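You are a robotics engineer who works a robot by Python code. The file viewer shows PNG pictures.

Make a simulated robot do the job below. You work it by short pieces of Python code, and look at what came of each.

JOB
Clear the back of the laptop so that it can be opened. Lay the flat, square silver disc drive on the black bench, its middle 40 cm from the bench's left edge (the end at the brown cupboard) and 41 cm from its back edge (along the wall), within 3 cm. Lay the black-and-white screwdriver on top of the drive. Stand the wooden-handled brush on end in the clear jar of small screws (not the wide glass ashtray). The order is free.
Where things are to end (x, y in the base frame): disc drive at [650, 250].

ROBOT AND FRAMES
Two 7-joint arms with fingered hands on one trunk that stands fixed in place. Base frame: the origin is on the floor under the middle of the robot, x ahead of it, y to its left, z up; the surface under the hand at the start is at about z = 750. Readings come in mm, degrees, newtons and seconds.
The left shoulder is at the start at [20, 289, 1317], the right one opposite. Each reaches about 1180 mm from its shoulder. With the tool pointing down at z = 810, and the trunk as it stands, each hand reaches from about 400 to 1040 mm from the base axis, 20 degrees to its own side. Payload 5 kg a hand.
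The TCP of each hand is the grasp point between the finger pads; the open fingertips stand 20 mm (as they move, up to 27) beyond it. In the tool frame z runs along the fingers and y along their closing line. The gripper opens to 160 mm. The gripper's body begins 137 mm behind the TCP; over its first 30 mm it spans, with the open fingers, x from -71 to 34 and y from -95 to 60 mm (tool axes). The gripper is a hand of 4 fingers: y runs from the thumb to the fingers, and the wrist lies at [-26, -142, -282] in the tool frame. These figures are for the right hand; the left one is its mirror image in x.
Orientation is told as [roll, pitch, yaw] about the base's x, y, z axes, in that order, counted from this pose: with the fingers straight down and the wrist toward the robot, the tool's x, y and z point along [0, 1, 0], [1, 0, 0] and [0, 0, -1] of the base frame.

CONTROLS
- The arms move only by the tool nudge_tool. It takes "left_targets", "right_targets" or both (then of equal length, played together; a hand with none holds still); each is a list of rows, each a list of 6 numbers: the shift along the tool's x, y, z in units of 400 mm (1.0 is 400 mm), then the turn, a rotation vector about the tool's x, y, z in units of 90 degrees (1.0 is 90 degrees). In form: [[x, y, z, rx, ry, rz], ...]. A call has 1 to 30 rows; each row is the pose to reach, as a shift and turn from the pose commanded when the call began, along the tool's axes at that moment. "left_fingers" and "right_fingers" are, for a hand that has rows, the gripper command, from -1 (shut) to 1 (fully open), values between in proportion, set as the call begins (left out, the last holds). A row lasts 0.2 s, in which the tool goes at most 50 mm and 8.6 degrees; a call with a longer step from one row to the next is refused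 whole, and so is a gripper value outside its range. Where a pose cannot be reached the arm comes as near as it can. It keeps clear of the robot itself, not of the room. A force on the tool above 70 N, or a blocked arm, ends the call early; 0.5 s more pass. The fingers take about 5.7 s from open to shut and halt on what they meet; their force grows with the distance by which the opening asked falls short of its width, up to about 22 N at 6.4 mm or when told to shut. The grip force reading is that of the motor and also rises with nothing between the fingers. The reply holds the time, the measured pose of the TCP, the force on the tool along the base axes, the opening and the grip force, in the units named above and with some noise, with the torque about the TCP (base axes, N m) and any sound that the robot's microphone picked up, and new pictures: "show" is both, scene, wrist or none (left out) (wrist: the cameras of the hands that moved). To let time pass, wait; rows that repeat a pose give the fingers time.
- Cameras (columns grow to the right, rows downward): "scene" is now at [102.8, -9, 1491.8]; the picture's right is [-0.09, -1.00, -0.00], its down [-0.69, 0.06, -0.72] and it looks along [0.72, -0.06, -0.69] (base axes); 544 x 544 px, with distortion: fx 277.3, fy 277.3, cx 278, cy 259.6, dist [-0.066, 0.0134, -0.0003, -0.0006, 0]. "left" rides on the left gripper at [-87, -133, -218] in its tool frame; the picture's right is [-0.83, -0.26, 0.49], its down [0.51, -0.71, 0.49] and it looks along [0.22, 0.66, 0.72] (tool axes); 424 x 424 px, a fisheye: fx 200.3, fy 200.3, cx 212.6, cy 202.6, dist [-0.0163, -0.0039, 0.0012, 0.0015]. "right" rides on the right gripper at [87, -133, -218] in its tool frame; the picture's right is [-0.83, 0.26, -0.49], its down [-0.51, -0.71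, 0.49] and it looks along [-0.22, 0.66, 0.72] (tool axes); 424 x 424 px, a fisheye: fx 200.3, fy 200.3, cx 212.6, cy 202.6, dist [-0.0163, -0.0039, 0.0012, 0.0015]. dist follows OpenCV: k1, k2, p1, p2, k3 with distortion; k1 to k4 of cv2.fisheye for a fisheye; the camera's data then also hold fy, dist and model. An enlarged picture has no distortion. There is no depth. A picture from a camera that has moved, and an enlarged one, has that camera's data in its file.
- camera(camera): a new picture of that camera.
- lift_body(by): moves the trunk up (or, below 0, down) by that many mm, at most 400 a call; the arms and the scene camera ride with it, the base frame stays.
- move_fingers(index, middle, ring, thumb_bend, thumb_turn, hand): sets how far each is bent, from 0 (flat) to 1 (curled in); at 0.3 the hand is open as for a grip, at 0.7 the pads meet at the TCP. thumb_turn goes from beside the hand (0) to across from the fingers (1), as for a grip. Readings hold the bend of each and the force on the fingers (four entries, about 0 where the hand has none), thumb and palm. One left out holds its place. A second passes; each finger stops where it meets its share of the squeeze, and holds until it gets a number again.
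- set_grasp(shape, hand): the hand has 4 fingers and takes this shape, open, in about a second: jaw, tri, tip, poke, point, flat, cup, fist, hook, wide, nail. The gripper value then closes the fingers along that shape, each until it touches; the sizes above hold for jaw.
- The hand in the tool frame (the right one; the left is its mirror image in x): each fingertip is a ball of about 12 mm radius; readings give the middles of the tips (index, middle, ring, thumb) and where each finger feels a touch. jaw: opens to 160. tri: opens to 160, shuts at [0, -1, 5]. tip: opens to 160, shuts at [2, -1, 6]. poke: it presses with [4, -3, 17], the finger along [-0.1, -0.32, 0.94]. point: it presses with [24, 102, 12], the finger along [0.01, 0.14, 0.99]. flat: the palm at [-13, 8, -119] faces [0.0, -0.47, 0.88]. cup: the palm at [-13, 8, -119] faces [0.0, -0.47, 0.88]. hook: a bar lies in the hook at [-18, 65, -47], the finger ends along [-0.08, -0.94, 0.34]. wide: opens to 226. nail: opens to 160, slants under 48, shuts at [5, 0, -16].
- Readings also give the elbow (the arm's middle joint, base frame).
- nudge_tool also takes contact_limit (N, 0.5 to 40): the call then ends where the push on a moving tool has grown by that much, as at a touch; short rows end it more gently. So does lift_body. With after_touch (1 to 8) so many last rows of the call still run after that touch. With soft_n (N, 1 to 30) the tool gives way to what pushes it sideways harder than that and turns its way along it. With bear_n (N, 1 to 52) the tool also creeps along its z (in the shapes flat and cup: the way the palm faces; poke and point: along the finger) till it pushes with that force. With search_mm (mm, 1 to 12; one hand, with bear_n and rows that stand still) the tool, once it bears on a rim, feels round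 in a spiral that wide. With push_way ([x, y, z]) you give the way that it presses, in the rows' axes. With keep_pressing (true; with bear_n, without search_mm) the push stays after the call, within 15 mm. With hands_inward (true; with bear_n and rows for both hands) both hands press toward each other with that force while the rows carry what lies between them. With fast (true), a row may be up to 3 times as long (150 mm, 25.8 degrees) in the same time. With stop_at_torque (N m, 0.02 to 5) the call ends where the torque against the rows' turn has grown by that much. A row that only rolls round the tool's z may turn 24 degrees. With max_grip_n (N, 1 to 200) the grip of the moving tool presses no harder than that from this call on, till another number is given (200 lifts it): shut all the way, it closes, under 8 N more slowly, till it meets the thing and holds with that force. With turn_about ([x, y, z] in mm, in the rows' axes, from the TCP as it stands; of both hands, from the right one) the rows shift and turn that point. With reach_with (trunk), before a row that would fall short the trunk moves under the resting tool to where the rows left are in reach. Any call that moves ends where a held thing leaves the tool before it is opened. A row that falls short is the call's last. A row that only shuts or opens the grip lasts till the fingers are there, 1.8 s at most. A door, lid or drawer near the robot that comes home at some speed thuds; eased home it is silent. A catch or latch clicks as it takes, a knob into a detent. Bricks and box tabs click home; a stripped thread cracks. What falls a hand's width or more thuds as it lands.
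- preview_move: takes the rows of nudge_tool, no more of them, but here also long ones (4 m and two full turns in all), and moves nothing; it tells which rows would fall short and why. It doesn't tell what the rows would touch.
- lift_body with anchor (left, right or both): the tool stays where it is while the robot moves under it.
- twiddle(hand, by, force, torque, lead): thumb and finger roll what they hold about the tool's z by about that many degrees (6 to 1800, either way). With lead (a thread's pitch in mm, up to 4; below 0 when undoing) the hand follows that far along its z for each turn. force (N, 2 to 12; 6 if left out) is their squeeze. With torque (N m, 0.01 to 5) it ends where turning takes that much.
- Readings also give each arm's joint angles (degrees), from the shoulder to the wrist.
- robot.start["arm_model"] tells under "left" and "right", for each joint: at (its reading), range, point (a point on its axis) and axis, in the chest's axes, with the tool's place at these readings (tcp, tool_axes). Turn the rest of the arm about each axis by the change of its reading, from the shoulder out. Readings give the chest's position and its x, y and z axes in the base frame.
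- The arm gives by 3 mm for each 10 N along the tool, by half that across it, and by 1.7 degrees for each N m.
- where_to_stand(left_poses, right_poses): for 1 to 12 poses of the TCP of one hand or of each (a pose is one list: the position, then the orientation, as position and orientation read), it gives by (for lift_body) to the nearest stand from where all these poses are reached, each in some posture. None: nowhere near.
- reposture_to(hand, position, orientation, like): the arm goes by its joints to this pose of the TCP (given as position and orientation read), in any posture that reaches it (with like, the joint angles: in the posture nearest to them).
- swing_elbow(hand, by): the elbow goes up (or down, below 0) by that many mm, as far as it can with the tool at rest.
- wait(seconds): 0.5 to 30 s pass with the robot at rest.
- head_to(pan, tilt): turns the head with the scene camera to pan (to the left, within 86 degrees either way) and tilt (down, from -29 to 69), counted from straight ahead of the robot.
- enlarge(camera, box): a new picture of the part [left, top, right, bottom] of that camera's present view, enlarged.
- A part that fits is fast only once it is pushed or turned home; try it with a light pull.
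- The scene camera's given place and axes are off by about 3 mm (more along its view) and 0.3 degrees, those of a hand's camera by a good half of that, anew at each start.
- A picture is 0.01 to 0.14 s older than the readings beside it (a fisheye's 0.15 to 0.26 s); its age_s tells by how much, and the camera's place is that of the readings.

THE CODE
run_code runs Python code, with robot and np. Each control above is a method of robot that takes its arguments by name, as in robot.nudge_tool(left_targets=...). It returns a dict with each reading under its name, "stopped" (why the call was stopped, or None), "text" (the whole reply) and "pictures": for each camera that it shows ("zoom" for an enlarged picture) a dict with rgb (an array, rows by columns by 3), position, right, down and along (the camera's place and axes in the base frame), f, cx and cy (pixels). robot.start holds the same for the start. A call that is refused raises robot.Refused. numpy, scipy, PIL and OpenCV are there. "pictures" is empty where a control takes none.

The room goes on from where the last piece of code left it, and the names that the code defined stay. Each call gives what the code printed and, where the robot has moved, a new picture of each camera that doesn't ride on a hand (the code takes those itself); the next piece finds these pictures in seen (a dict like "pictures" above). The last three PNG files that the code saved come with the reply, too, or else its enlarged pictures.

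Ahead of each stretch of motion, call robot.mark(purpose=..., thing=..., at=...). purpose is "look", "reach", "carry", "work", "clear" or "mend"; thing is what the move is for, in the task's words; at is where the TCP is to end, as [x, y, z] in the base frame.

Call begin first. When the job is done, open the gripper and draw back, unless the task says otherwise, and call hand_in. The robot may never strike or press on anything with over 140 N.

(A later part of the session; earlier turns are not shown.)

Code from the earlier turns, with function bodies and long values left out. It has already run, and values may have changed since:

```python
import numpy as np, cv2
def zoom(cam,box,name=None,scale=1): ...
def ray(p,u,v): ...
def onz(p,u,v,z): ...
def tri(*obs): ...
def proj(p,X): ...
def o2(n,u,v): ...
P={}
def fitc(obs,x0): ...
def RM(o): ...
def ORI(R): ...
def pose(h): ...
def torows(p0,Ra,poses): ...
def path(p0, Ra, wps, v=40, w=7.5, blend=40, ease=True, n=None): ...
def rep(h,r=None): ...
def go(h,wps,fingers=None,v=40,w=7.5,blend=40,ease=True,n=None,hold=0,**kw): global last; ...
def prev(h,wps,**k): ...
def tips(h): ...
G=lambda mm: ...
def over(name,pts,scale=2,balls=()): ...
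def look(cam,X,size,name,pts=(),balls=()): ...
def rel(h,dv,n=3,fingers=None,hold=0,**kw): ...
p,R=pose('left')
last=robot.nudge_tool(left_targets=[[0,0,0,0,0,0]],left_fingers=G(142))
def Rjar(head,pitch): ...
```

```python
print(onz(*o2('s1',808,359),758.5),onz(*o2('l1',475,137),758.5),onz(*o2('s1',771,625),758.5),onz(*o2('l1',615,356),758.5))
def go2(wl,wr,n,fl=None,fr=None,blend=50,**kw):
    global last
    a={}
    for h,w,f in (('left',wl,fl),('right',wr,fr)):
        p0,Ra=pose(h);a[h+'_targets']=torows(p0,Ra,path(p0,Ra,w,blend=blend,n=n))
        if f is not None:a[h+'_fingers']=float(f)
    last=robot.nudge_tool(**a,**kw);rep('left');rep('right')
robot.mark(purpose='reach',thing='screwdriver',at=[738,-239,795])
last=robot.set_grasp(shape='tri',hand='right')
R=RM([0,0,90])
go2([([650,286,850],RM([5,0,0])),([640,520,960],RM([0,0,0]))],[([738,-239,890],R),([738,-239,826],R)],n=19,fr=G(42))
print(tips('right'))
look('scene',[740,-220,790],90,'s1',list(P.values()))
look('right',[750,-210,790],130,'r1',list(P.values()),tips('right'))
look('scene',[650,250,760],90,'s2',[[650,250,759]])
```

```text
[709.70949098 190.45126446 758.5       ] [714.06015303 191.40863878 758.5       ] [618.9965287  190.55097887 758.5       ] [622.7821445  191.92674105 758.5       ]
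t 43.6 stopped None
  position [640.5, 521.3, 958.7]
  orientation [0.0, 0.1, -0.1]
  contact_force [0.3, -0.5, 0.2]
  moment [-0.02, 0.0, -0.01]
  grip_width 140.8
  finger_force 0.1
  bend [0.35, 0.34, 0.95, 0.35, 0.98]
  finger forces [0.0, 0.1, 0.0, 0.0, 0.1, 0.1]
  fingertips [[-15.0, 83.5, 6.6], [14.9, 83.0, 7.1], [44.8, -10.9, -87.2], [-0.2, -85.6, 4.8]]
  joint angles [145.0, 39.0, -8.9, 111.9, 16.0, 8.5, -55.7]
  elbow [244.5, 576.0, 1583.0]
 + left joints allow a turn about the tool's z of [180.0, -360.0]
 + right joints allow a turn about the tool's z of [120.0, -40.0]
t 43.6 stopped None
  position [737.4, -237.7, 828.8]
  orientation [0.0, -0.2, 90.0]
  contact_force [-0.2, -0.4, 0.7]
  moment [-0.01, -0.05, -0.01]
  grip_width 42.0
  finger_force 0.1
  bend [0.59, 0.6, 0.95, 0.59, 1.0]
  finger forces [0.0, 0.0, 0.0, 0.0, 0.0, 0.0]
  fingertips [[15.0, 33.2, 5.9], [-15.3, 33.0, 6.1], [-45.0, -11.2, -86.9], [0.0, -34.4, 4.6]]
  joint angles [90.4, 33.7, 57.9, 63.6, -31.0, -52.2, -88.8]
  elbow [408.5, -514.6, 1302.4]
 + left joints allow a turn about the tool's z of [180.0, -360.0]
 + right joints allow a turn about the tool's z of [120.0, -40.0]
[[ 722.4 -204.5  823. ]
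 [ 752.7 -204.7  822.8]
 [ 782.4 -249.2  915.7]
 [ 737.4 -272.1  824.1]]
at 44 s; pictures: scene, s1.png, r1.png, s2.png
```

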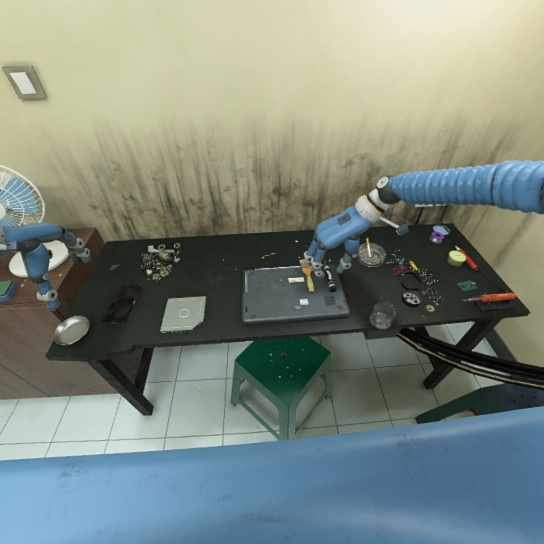

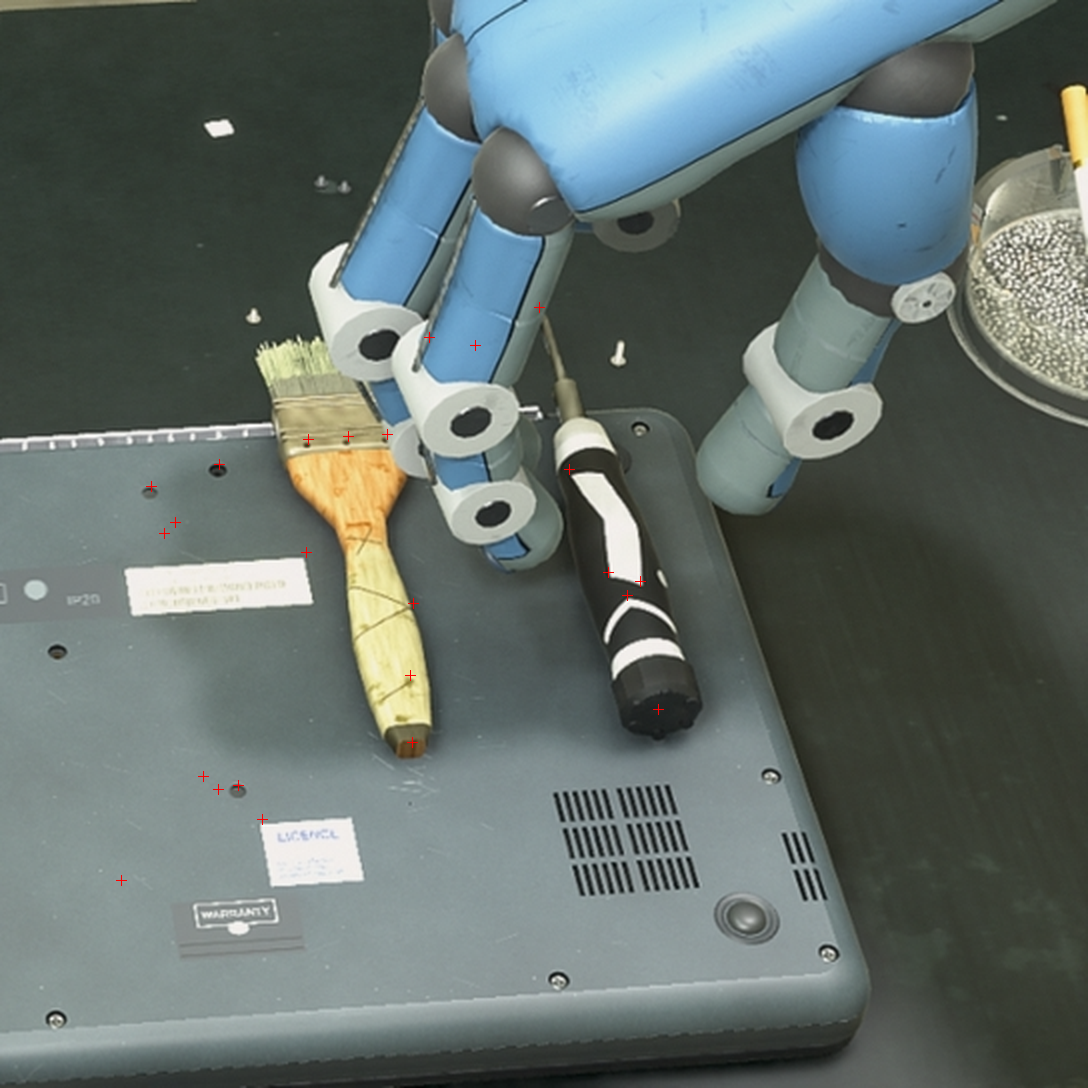

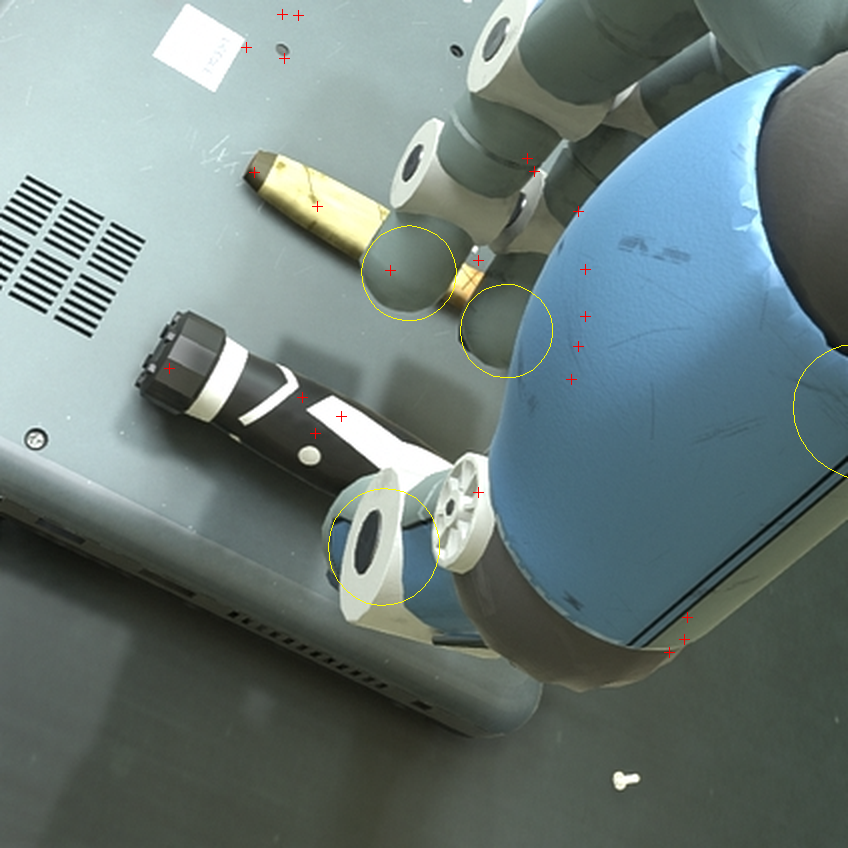

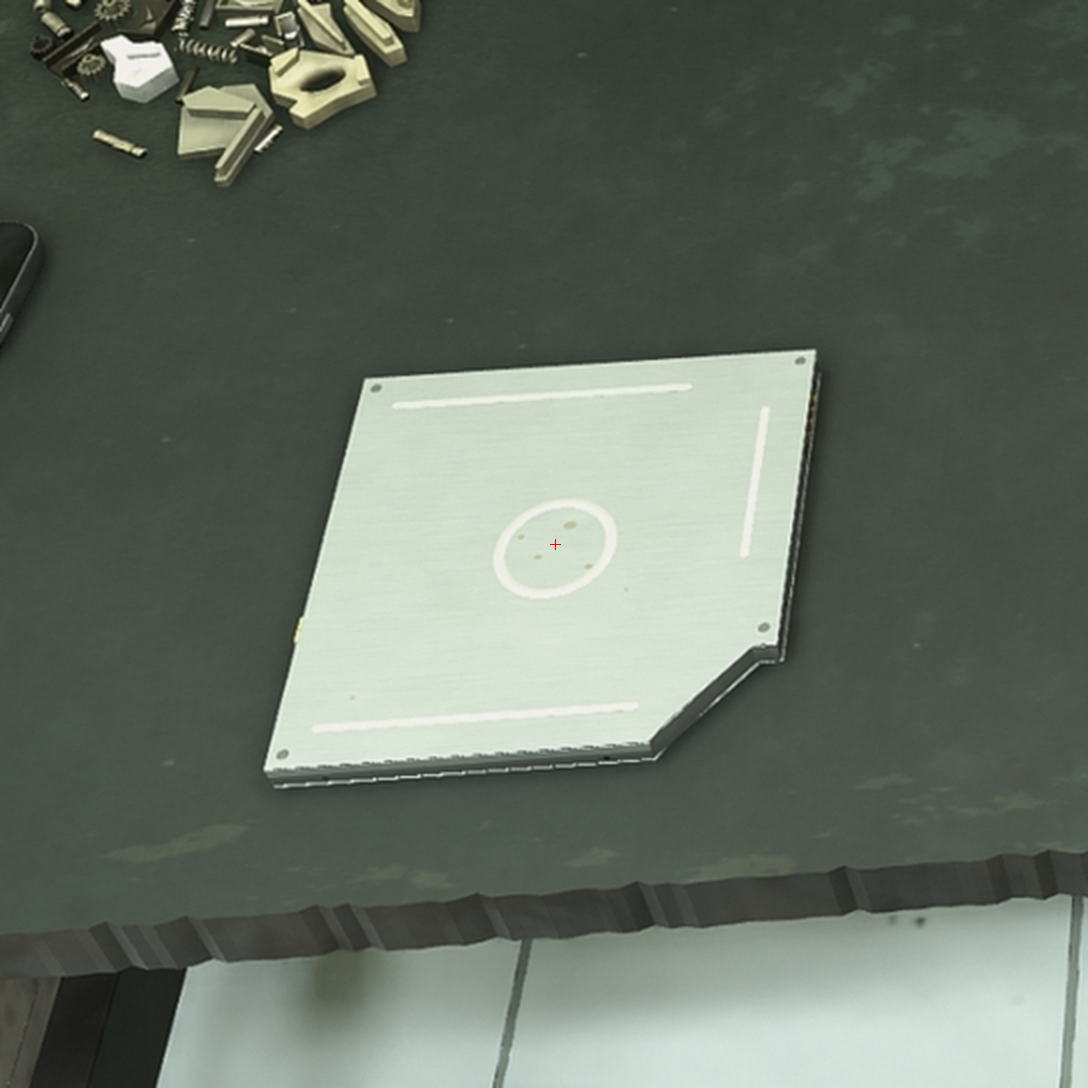

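```python
print(tri(o2('s1',663,580),o2('r1',310,455),o2('rt',564,602)),tri(o2('s1',630,600),o2('r1',298,388)),tri(o2('s1',238,791),o2('r1',282,49)),tri(o2('s1',409,681),o2('r1',316,197)))
R=RM([0,0,90])
go('right',[([738,-239.5,812],R),([738,-239.5,792.5],R)],v=4,blend=5,contact_limit=3.5);print(tips('right'))
look('scene',[740,-220,790],90,'s1')
look('right',[750,-210,790],130,'r1',[],tips('right'))
```

```text
(array([ 723.3, -248.5,  796.7]), [1.7, 1.1, 2.6]) (array([ 712.1, -235.5,  799.8]), [0.4, 0.4]) (array([ 670.6, -119.9,  778.5]), [0.4, 0.4]) (array([ 698.7, -171.4,  787. ]), [0.6, 0.6])
t 46.5 stopped stopped in row 11 (right hand): the force on the tool changed by as much as was asked; the commanded pose now lies on the row's line, as far along as the tool got
  position [736.4, -239.7, 797.0]
  orientation [0.1, -0.2, 90.0]
  contact_force [0.0, -0.2, 0.2]
  moment [0.02, 0.01, 0.0]
  grip_width 42.5
  finger_force 0.0
  bend [0.6, 0.6, 0.95, 0.59, 1.0]
  finger forces [0.3, 0.1, 0.2, 0.1, 0.1, 0.0]
  fingertips [[15.0, 33.2, 5.9], [-15.3, 33.0, 6.1], [-45.0, -11.2, -86.9], [0.0, -34.4, 4.6]]
  joint angles [87.2, 32.7, 58.7, 60.9, -30.8, -51.8, -90.9]
  elbow [412.9, -506.6, 1281.8]
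 + right joints allow a turn about the tool's z of [120.0, -40.0]
 + stopped in row 11 (right hand) the force on the tool changed by as much as was asked; the commanded pose now lies on the row's line, as far along as the tool got
[[ 721.4 -206.5  791.2]
 [ 751.7 -206.7  791. ]
 [ 781.6 -251.2  883.8]
 [ 736.4 -274.1  792.3]]
at 46 s; pictures: scene, s1.png, r1.png
```

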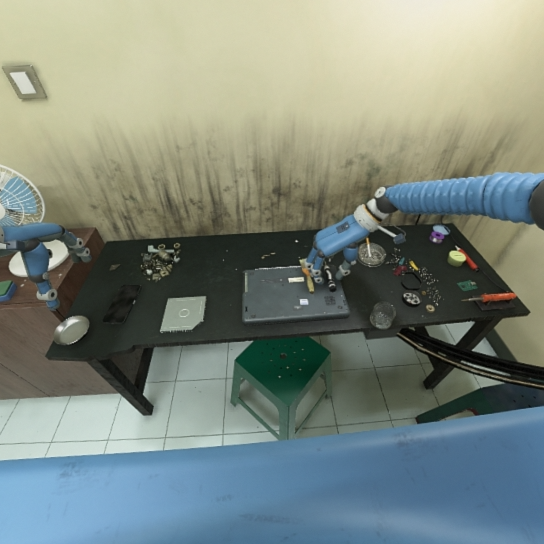

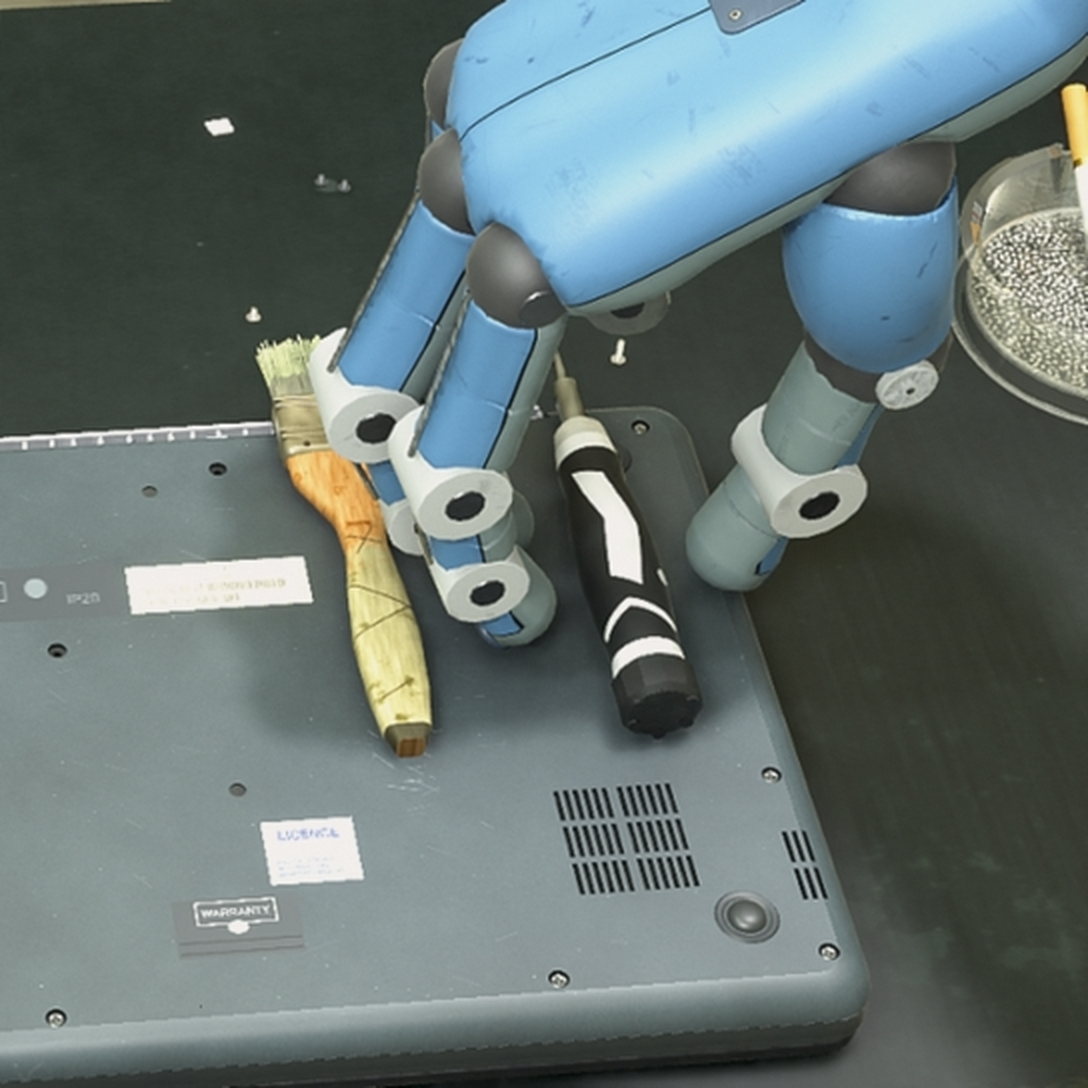

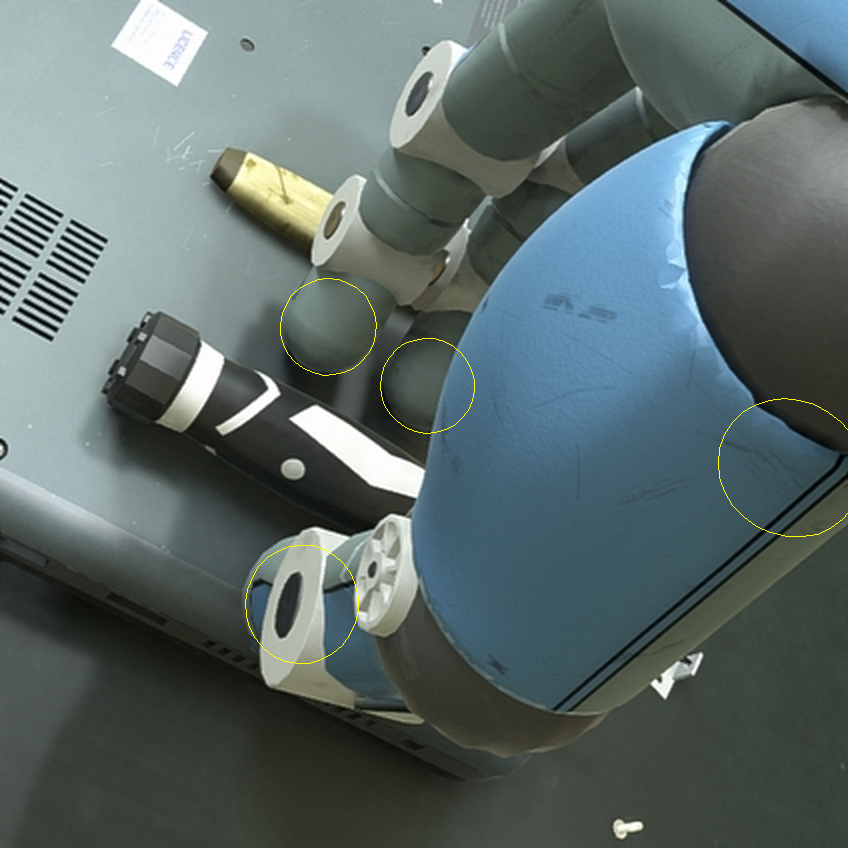

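```python
last=robot.nudge_tool(right_targets=[[0,0,1.0/400,0,0,0]]*6,right_fingers=-1,max_grip_n=12);rep('right');print(tips('right'))
look('scene',[740,-220,790],70,'s1')
look('right',[750,-210,790],130,'r1',[],tips('right'))
```

```text
t 49.0 stopped None
  position [738.8, -241.6, 796.2]
  orientation [0.0, 0.5, 89.9]
  contact_force [0.9, -2.3, 4.7]
  moment [-0.23, 0.03, 0.01]
  grip_width 18.2
  finger_force 12.0
  bend [0.66, 0.67, 1.0, 0.64, 1.0]
  finger forces [5.3, 5.2, 0.0, 0.0, 15.5, 0.0]
  fingertips [[15.9, 20.6, 5.7], [-15.7, 18.5, 5.2], [-45.0, -7.5, -101.5], [-0.4, -24.7, 5.2]]
  joint angles [87.4, 32.4, 58.3, 60.5, -31.0, -51.9, -90.5]
  elbow [413.2, -504.5, 1281.0]
 + left_mean force [0.03, -0.09, 0.18]
 + right_mean force [0.1, -2.49, 4.59]
 + right_touch [[16.0, 9.4, 6.0], [-14.8, 8.6, 5.7], None, [2.0, -20.6, 10.0]]
 + right joints allow a turn about the tool's z of [120.0, -40.0]
[[ 722.9 -221.   790.3]
 [ 754.5 -223.2  790.8]
 [ 783.8 -248.3  897.8]
 [ 739.2 -266.3  791.2]]
at 49 s; pictures: scene, s1.png, r1.png
```

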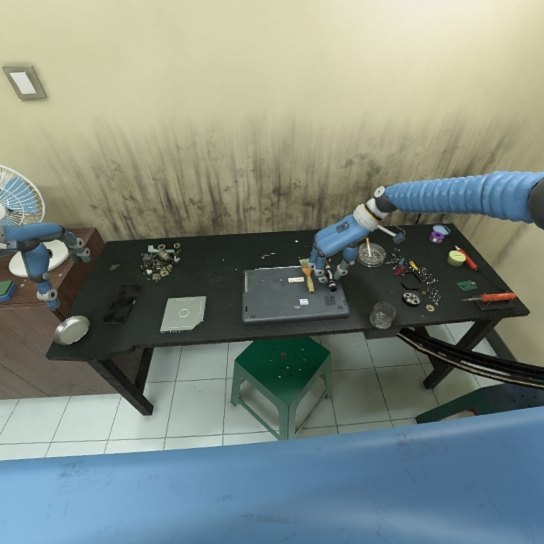

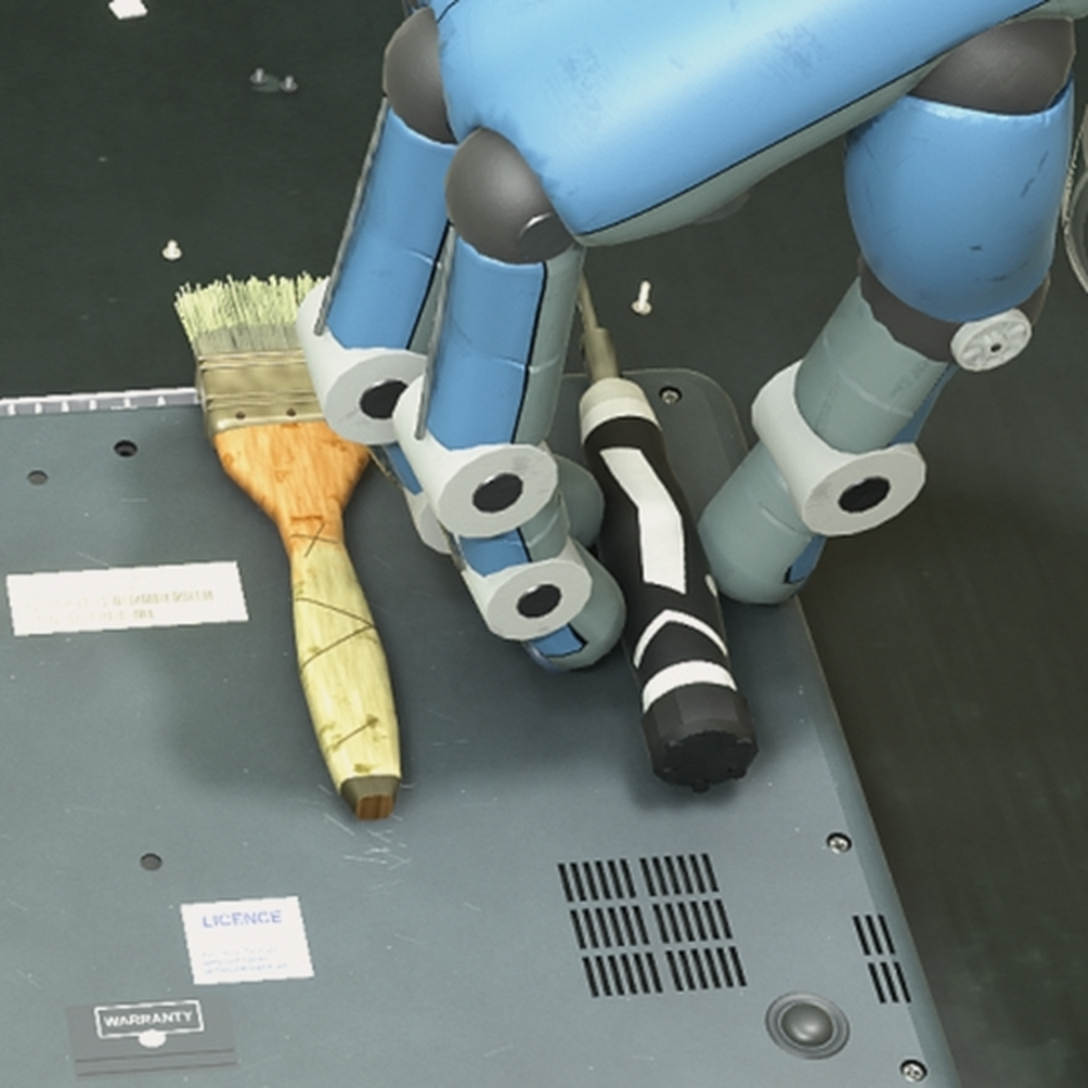

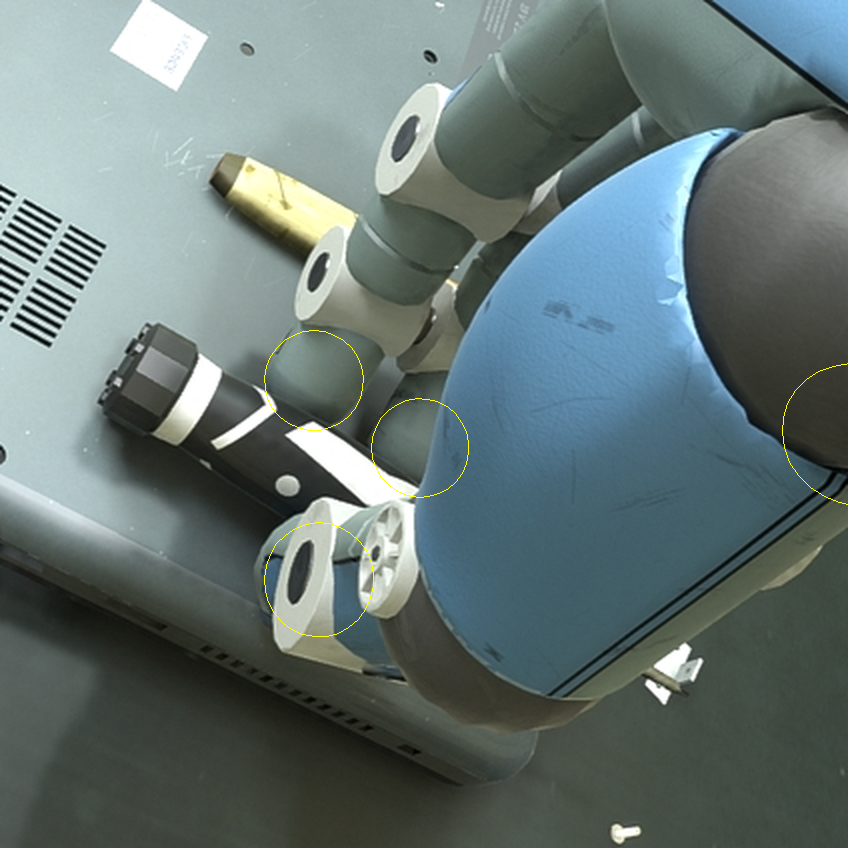

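```python
robot.mark(purpose='carry',thing='screwdriver',at=[639,265,778])
p,R=pose('right');R45=RM([0,0,45])
go('right',[(p+[0,0,52],R),([641,258,842],R45),([639,265,798],R45)],v=30,blend=35);print(tips('right'))
look('scene',[650,250,775],90,'s1')
look('right',[650,250,775],150,'r1',[],tips('right'))
look('left',[650,250,775],90,'l1',[],tips('right'))
```

```text
t 54.7 stopped None
  position [638.5, 268.1, 800.8]
  orientation [0.2, -0.2, 45.1]
  contact_force [0.9, 0.0, -1.4]
  moment [-0.02, 0.02, 0.01]
  grip_width 18.1
  finger_force 11.6
  bend [0.66, 0.67, 1.0, 0.64, 1.0]
  finger forces [5.5, 5.8, 0.0, 0.0, 11.4, 0.0]
  fingertips [[15.9, 20.6, 5.7], [-14.4, 18.3, 6.6], [-45.7, -6.7, -102.8], [-0.4, -24.7, 5.2]]
  joint angles [103.7, -20.1, 35.4, 76.4, 58.3, 16.2, -88.7]
  elbow [427.8, -116.8, 1390.2]
 + right_touch [[15.7, 9.9, 6.2], [-13.5, 7.5, 6.7], None, [0.1, -13.2, 4.9]]
 + right joints allow a turn about the tool's z of [70.0, -10.0]
[[641.8 293.9 795.2]
 [661.6 270.9 794.2]
 [666.1 230.6 903.4]
 [621.3 250.3 795.5]]
at 55 s; pictures: scene, s1.png, r1.png, l1.png
```

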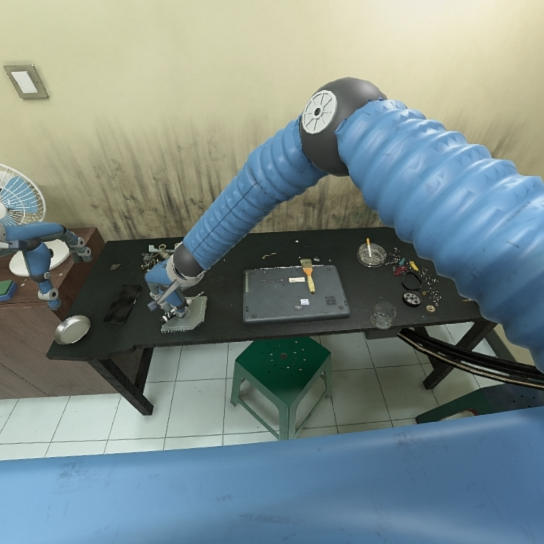

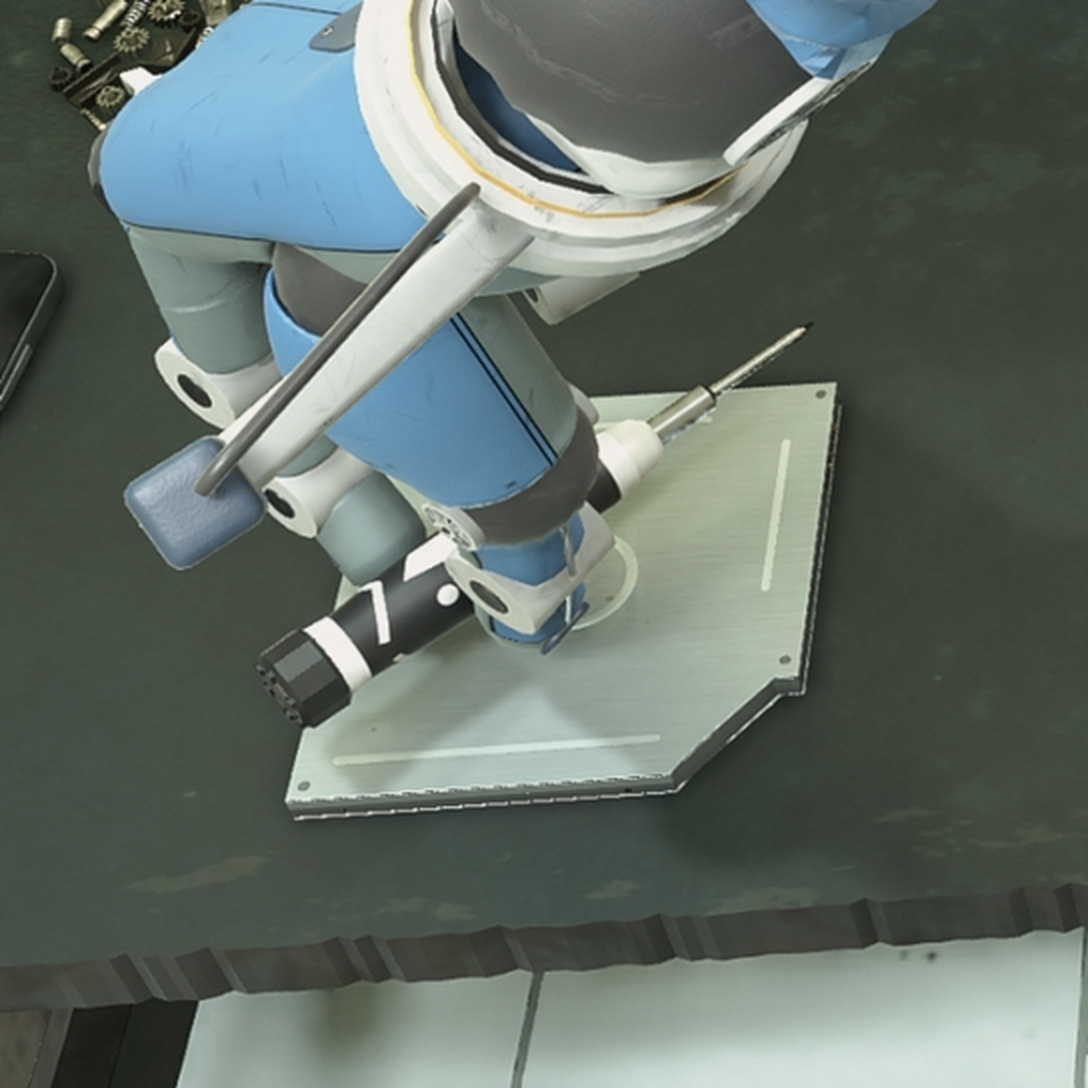

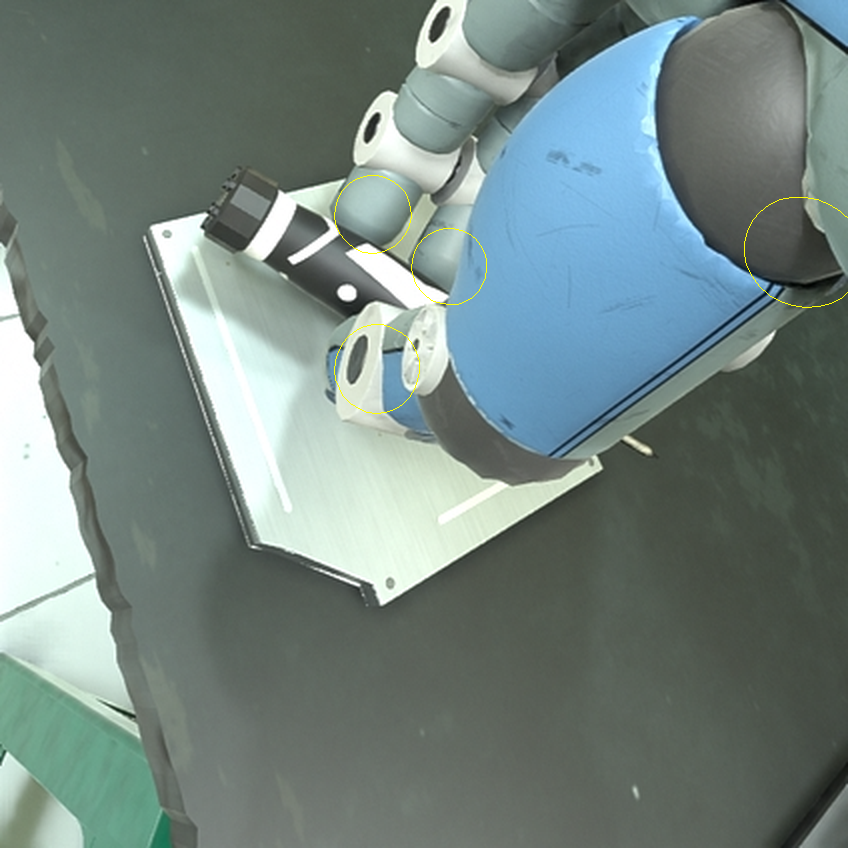

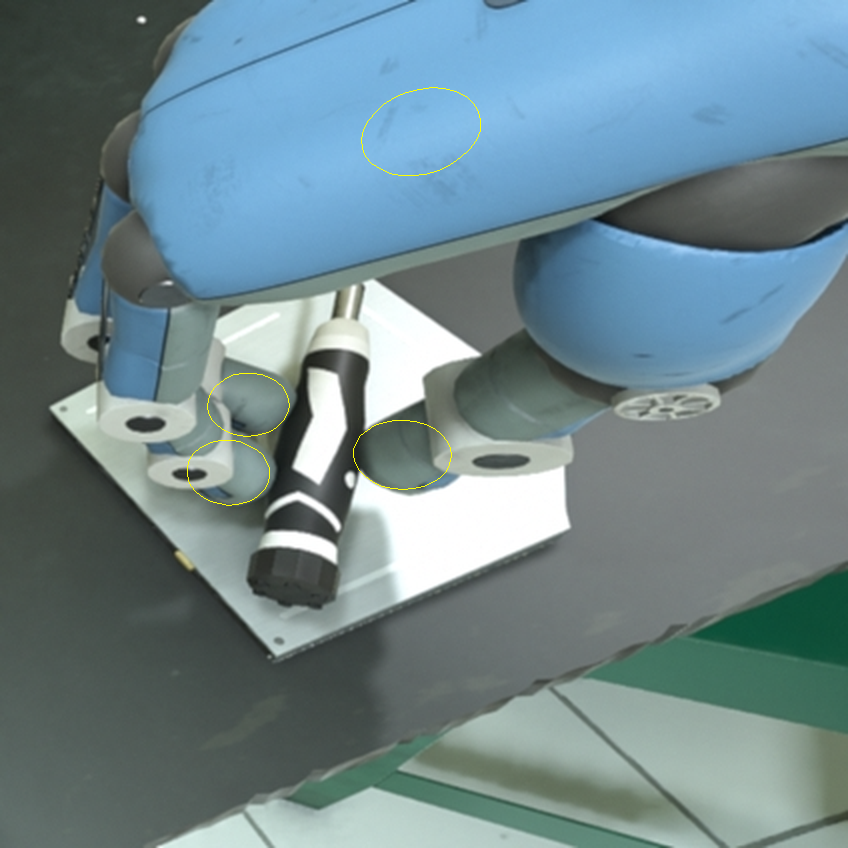

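```python
go('right',[([640,263,773],R45)],v=3.2,contact_limit=3);print(tips('right'))
if last['stopped']:
    robot.mark(purpose='clear',thing='screwdriver',at=[640,263,778])
    last=robot.nudge_tool(right_targets=[[0,0,0,0,0,0]]*3,right_fingers=G(38));rep('right');print(tips('right'))
look('scene',[650,250,775],90,'s1')
look('right',[650,250,770],150,'r1')
look('left',[650,250,775],90,'l1')
```

```text
t 57.1 stopped stopped in row 9 (right hand): the force on the tool changed by as much as was asked; the commanded pose now lies on the row's line, as far along as the tool got
  position [639.1, 263.0, 779.4]
  orientation [0.2, -0.2, 45.1]
  contact_force [0.4, -0.1, 0.1]
  moment [0.0, 0.01, -0.01]
  grip_width 18.1
  finger_force 12.0
  bend [0.66, 0.67, 1.0, 0.64, 1.0]
  finger forces [5.5, 5.8, 0.0, 0.0, 11.6, 0.0]
  fingertips [[15.9, 20.6, 5.7], [-14.4, 18.3, 6.6], [-45.7, -6.7, -102.8], [0.6, -25.1, 4.9]]
  joint angles [96.1, -13.7, 44.2, 75.3, 57.7, 23.4, -100.7]
  elbow [450.0, -159.3, 1340.0]
 + right_touch [[16.2, 10.8, 5.7], [-14.0, 8.1, 6.1], None, [0.3, -14.0, 5.2]]
 + right joints allow a turn about the tool's z of [70.0, -10.0]
 + stopped in row 9 (right hand) the force on the tool changed by as much as was asked; the commanded pose now lies on the row's line, as far along as the tool got
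[[642.4 288.8 773.8]
 [662.2 265.8 772.8]
 [666.7 225.5 882. ]
 [621.  245.7 774.4]]
t 59.3 stopped None
  position [639.0, 262.8, 781.5]
  orientation [0.0, -0.4, 45.2]
  contact_force [-0.2, -0.6, 0.5]
  moment [0.02, -0.01, -0.02]
  grip_width 38.2
  finger_force 0.1
  bend [0.61, 0.61, 0.95, 0.61, 1.0]
  finger forces [0.0, 0.0, 0.1, 0.0, 0.1, 0.0]
  fingertips [[16.3, 30.5, 5.9], [-15.3, 31.1, 6.2], [-45.1, -11.0, -86.7], [-0.1, -33.3, 4.9]]
  joint angles [96.1, -13.6, 44.3, 75.4, 57.3, 23.4, -100.5]
  elbow [450.9, -162.3, 1337.9]
 + left_mean force [0.0, 0.02, -0.02]
 + right_mean force [-0.14, -0.14, 0.04]
 + right joints allow a turn about the tool's z of [70.0, -10.0]
[[649.  296.  775.8]
 [671.8 274.1 775.5]
 [662.8 222.8 868.1]
 [615.6 239.1 776.4]]
at 59 s; pictures: scene, s1.png, r1.png, l1.png
```

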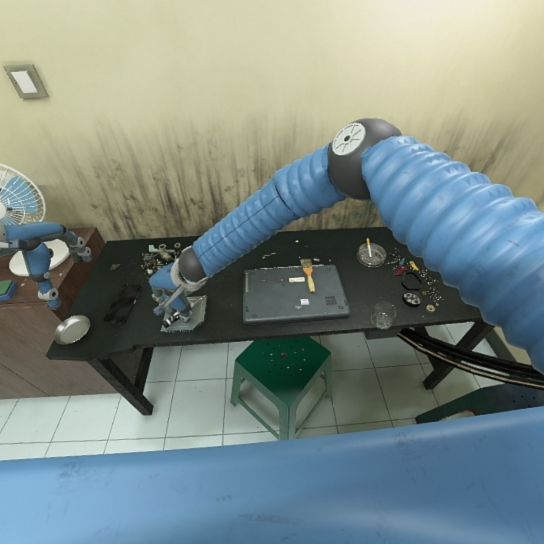

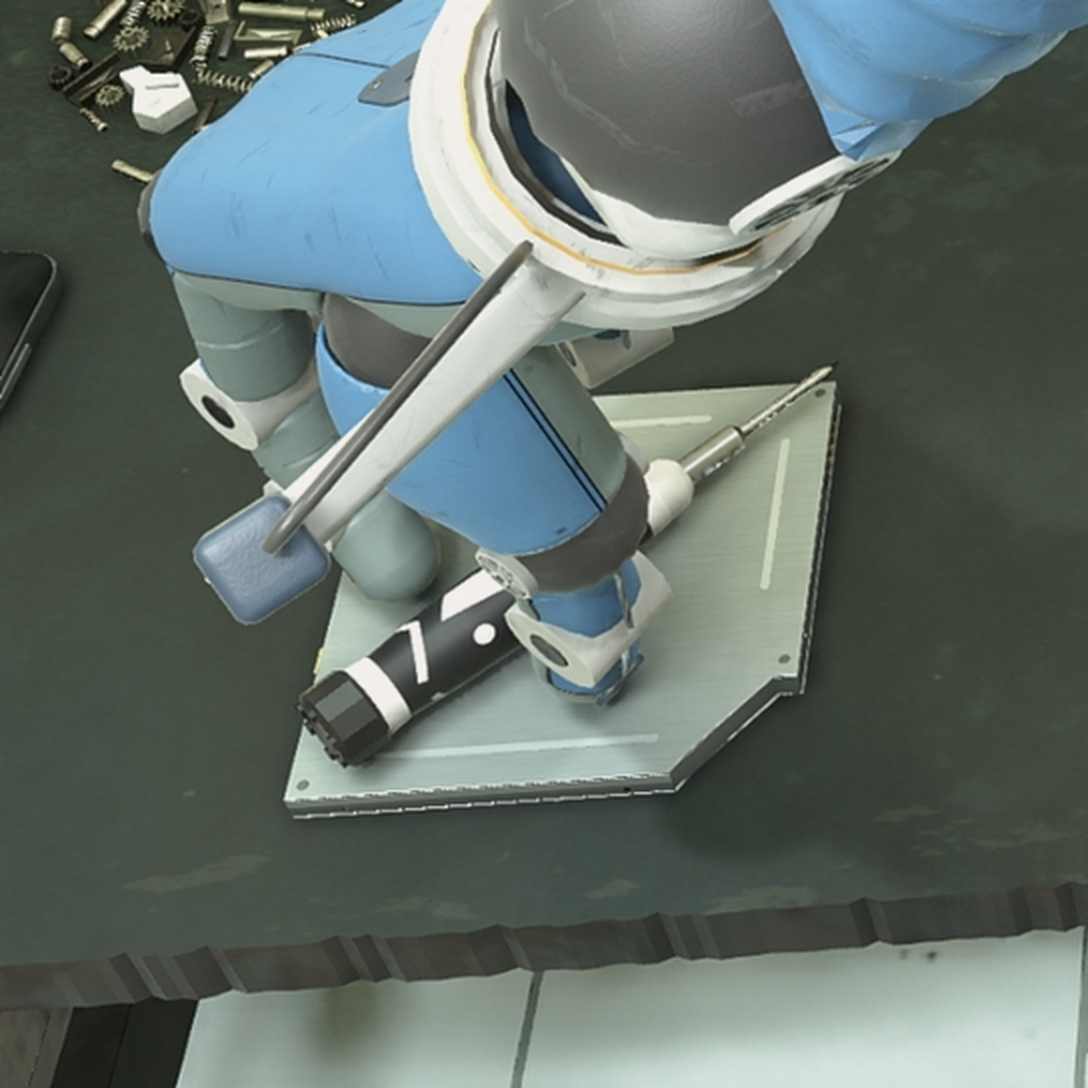

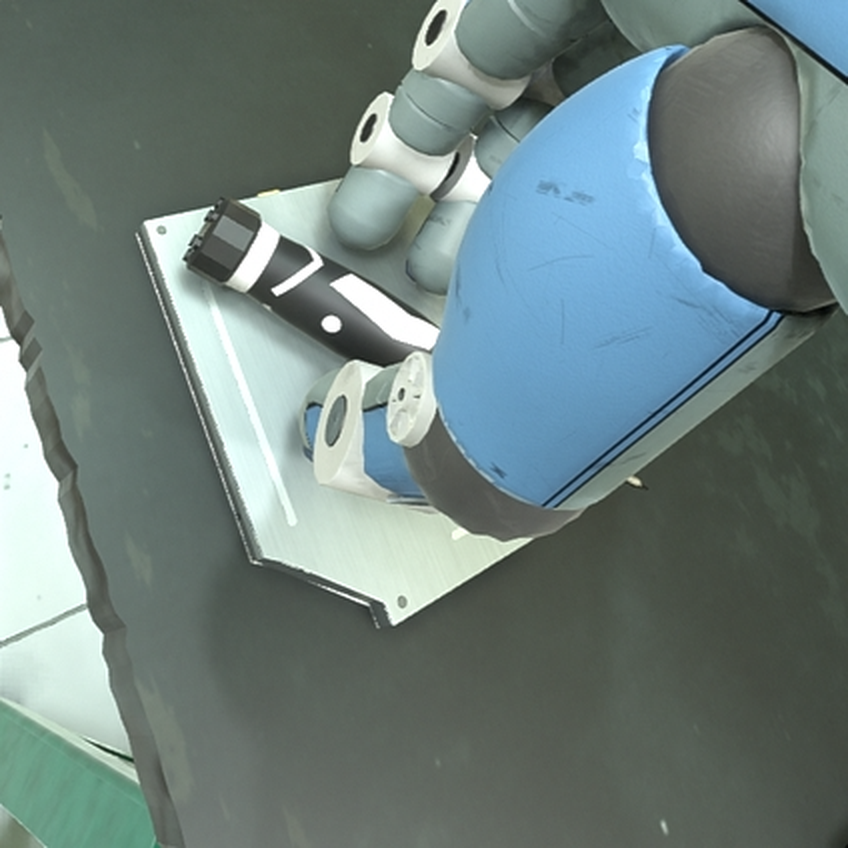

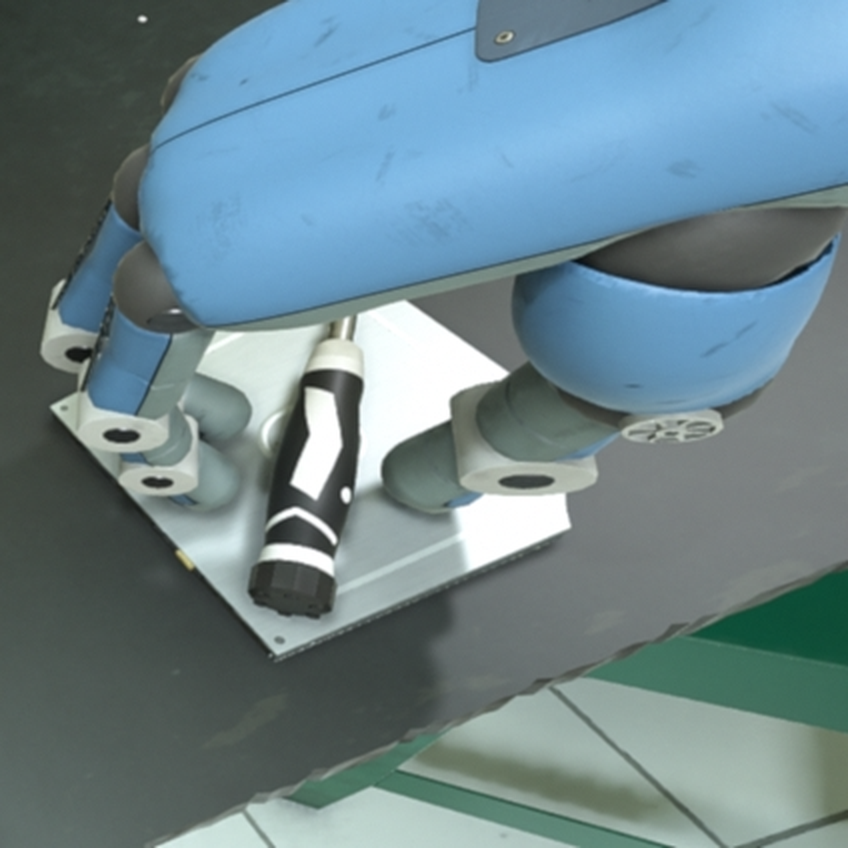

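```python
go('right',[([639,263,825],R45),([648,215,865],RM([0,0,50]))],v=30,blend=25)
robot.mark(purpose='reach',thing='brush',at=[723,-170,776])
last=robot.set_grasp(shape='nail',hand='right');rep('right')
R=RM([0,0,90])
go('right',[([723,-169.5,860],R),([723,-169.5,812],R)],n=22,fingers=G(32),blend=50);print(tips('right'))
look('scene',[730,-170,810],90,'s1')
look('right',[730,-170,800],130,'r1',[],tips('right'))
look('left',[730,-170,830],70,'l1',[],tips('right'))
```

```text
t 61.1 stopped None
  position [647.8, 214.6, 866.2]
  orientation [0.1, 0.3, 50.0]
  contact_force [-0.3, 0.0, 0.6]
  moment [0.01, -0.03, 0.0]
  grip_width 38.2
  finger_force 0.0
  bend [0.61, 0.61, 0.95, 0.61, 1.0]
  finger forces [0.0, 0.1, 0.1, 0.1, 0.0, 0.1]
  fingertips [[16.3, 30.5, 5.9], [-15.3, 31.1, 6.2], [-45.1, -11.0, -86.7], [-0.1, -33.3, 4.9]]
  joint angles [107.9, -8.5, 42.7, 84.5, 69.6, 17.0, -111.6]
  elbow [445.7, -200.3, 1427.8]
 + right joints allow a turn about the tool's z of [100.0, 0.0]
t 62.0 stopped None
  position [647.4, 214.3, 866.1]
  orientation [0.1, 0.3, 50.0]
  contact_force [-0.8, -0.3, -0.5]
  moment [-0.01, -0.03, -0.01]
  grip_width 147.9
  finger_force 0.1
  bend [0.32, 0.91, 0.95, 0.33, 0.97]
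  finger forces [0.1, 0.0, 0.0, 0.0, 0.0, 0.1]
  fingertips [[4.5, 85.2, 7.5], [-15.9, -5.6, -66.7], [-45.1, -11.0, -86.7], [-0.5, -90.8, 4.0]]
  joint angles [107.9, -8.5, 42.8, 84.5, 69.5, 17.1, -111.5]
  elbow [447.2, -199.5, 1430.1]
t 67.5 stopped None
  position [721.3, -170.0, 810.2]
  orientation [-0.1, 0.2, 89.7]
  contact_force [0.7, 0.7, 0.2]
  moment [0.06, -0.01, -0.02]
  grip_width 31.4
  finger_force 0.1
  bend [0.71, 0.93, 0.95, 0.47, 1.0]
  finger forces [0.1, 0.0, 0.1, 0.0, 0.0, 0.0]
  fingertips [[5.0, 28.7, -15.6], [-16.2, -5.0, -73.4], [-45.1, -11.0, -86.7], [3.2, -28.7, -17.3]]
  joint angles [105.9, 2.3, 0.1, 68.5, 49.9, -50.6, -129.3]
  elbow [457.9, -305.4, 1404.0]
 + right joints allow a turn about the tool's z of [40.0, -50.0]
[[ 716.4 -141.2  825.7]
 [ 737.3 -174.8  883.6]
 [ 766.2 -180.9  897. ]
 [ 717.9 -198.6  827.6]]
at 68 s; pictures: scene, s1.png, r1.png, l1.png
```

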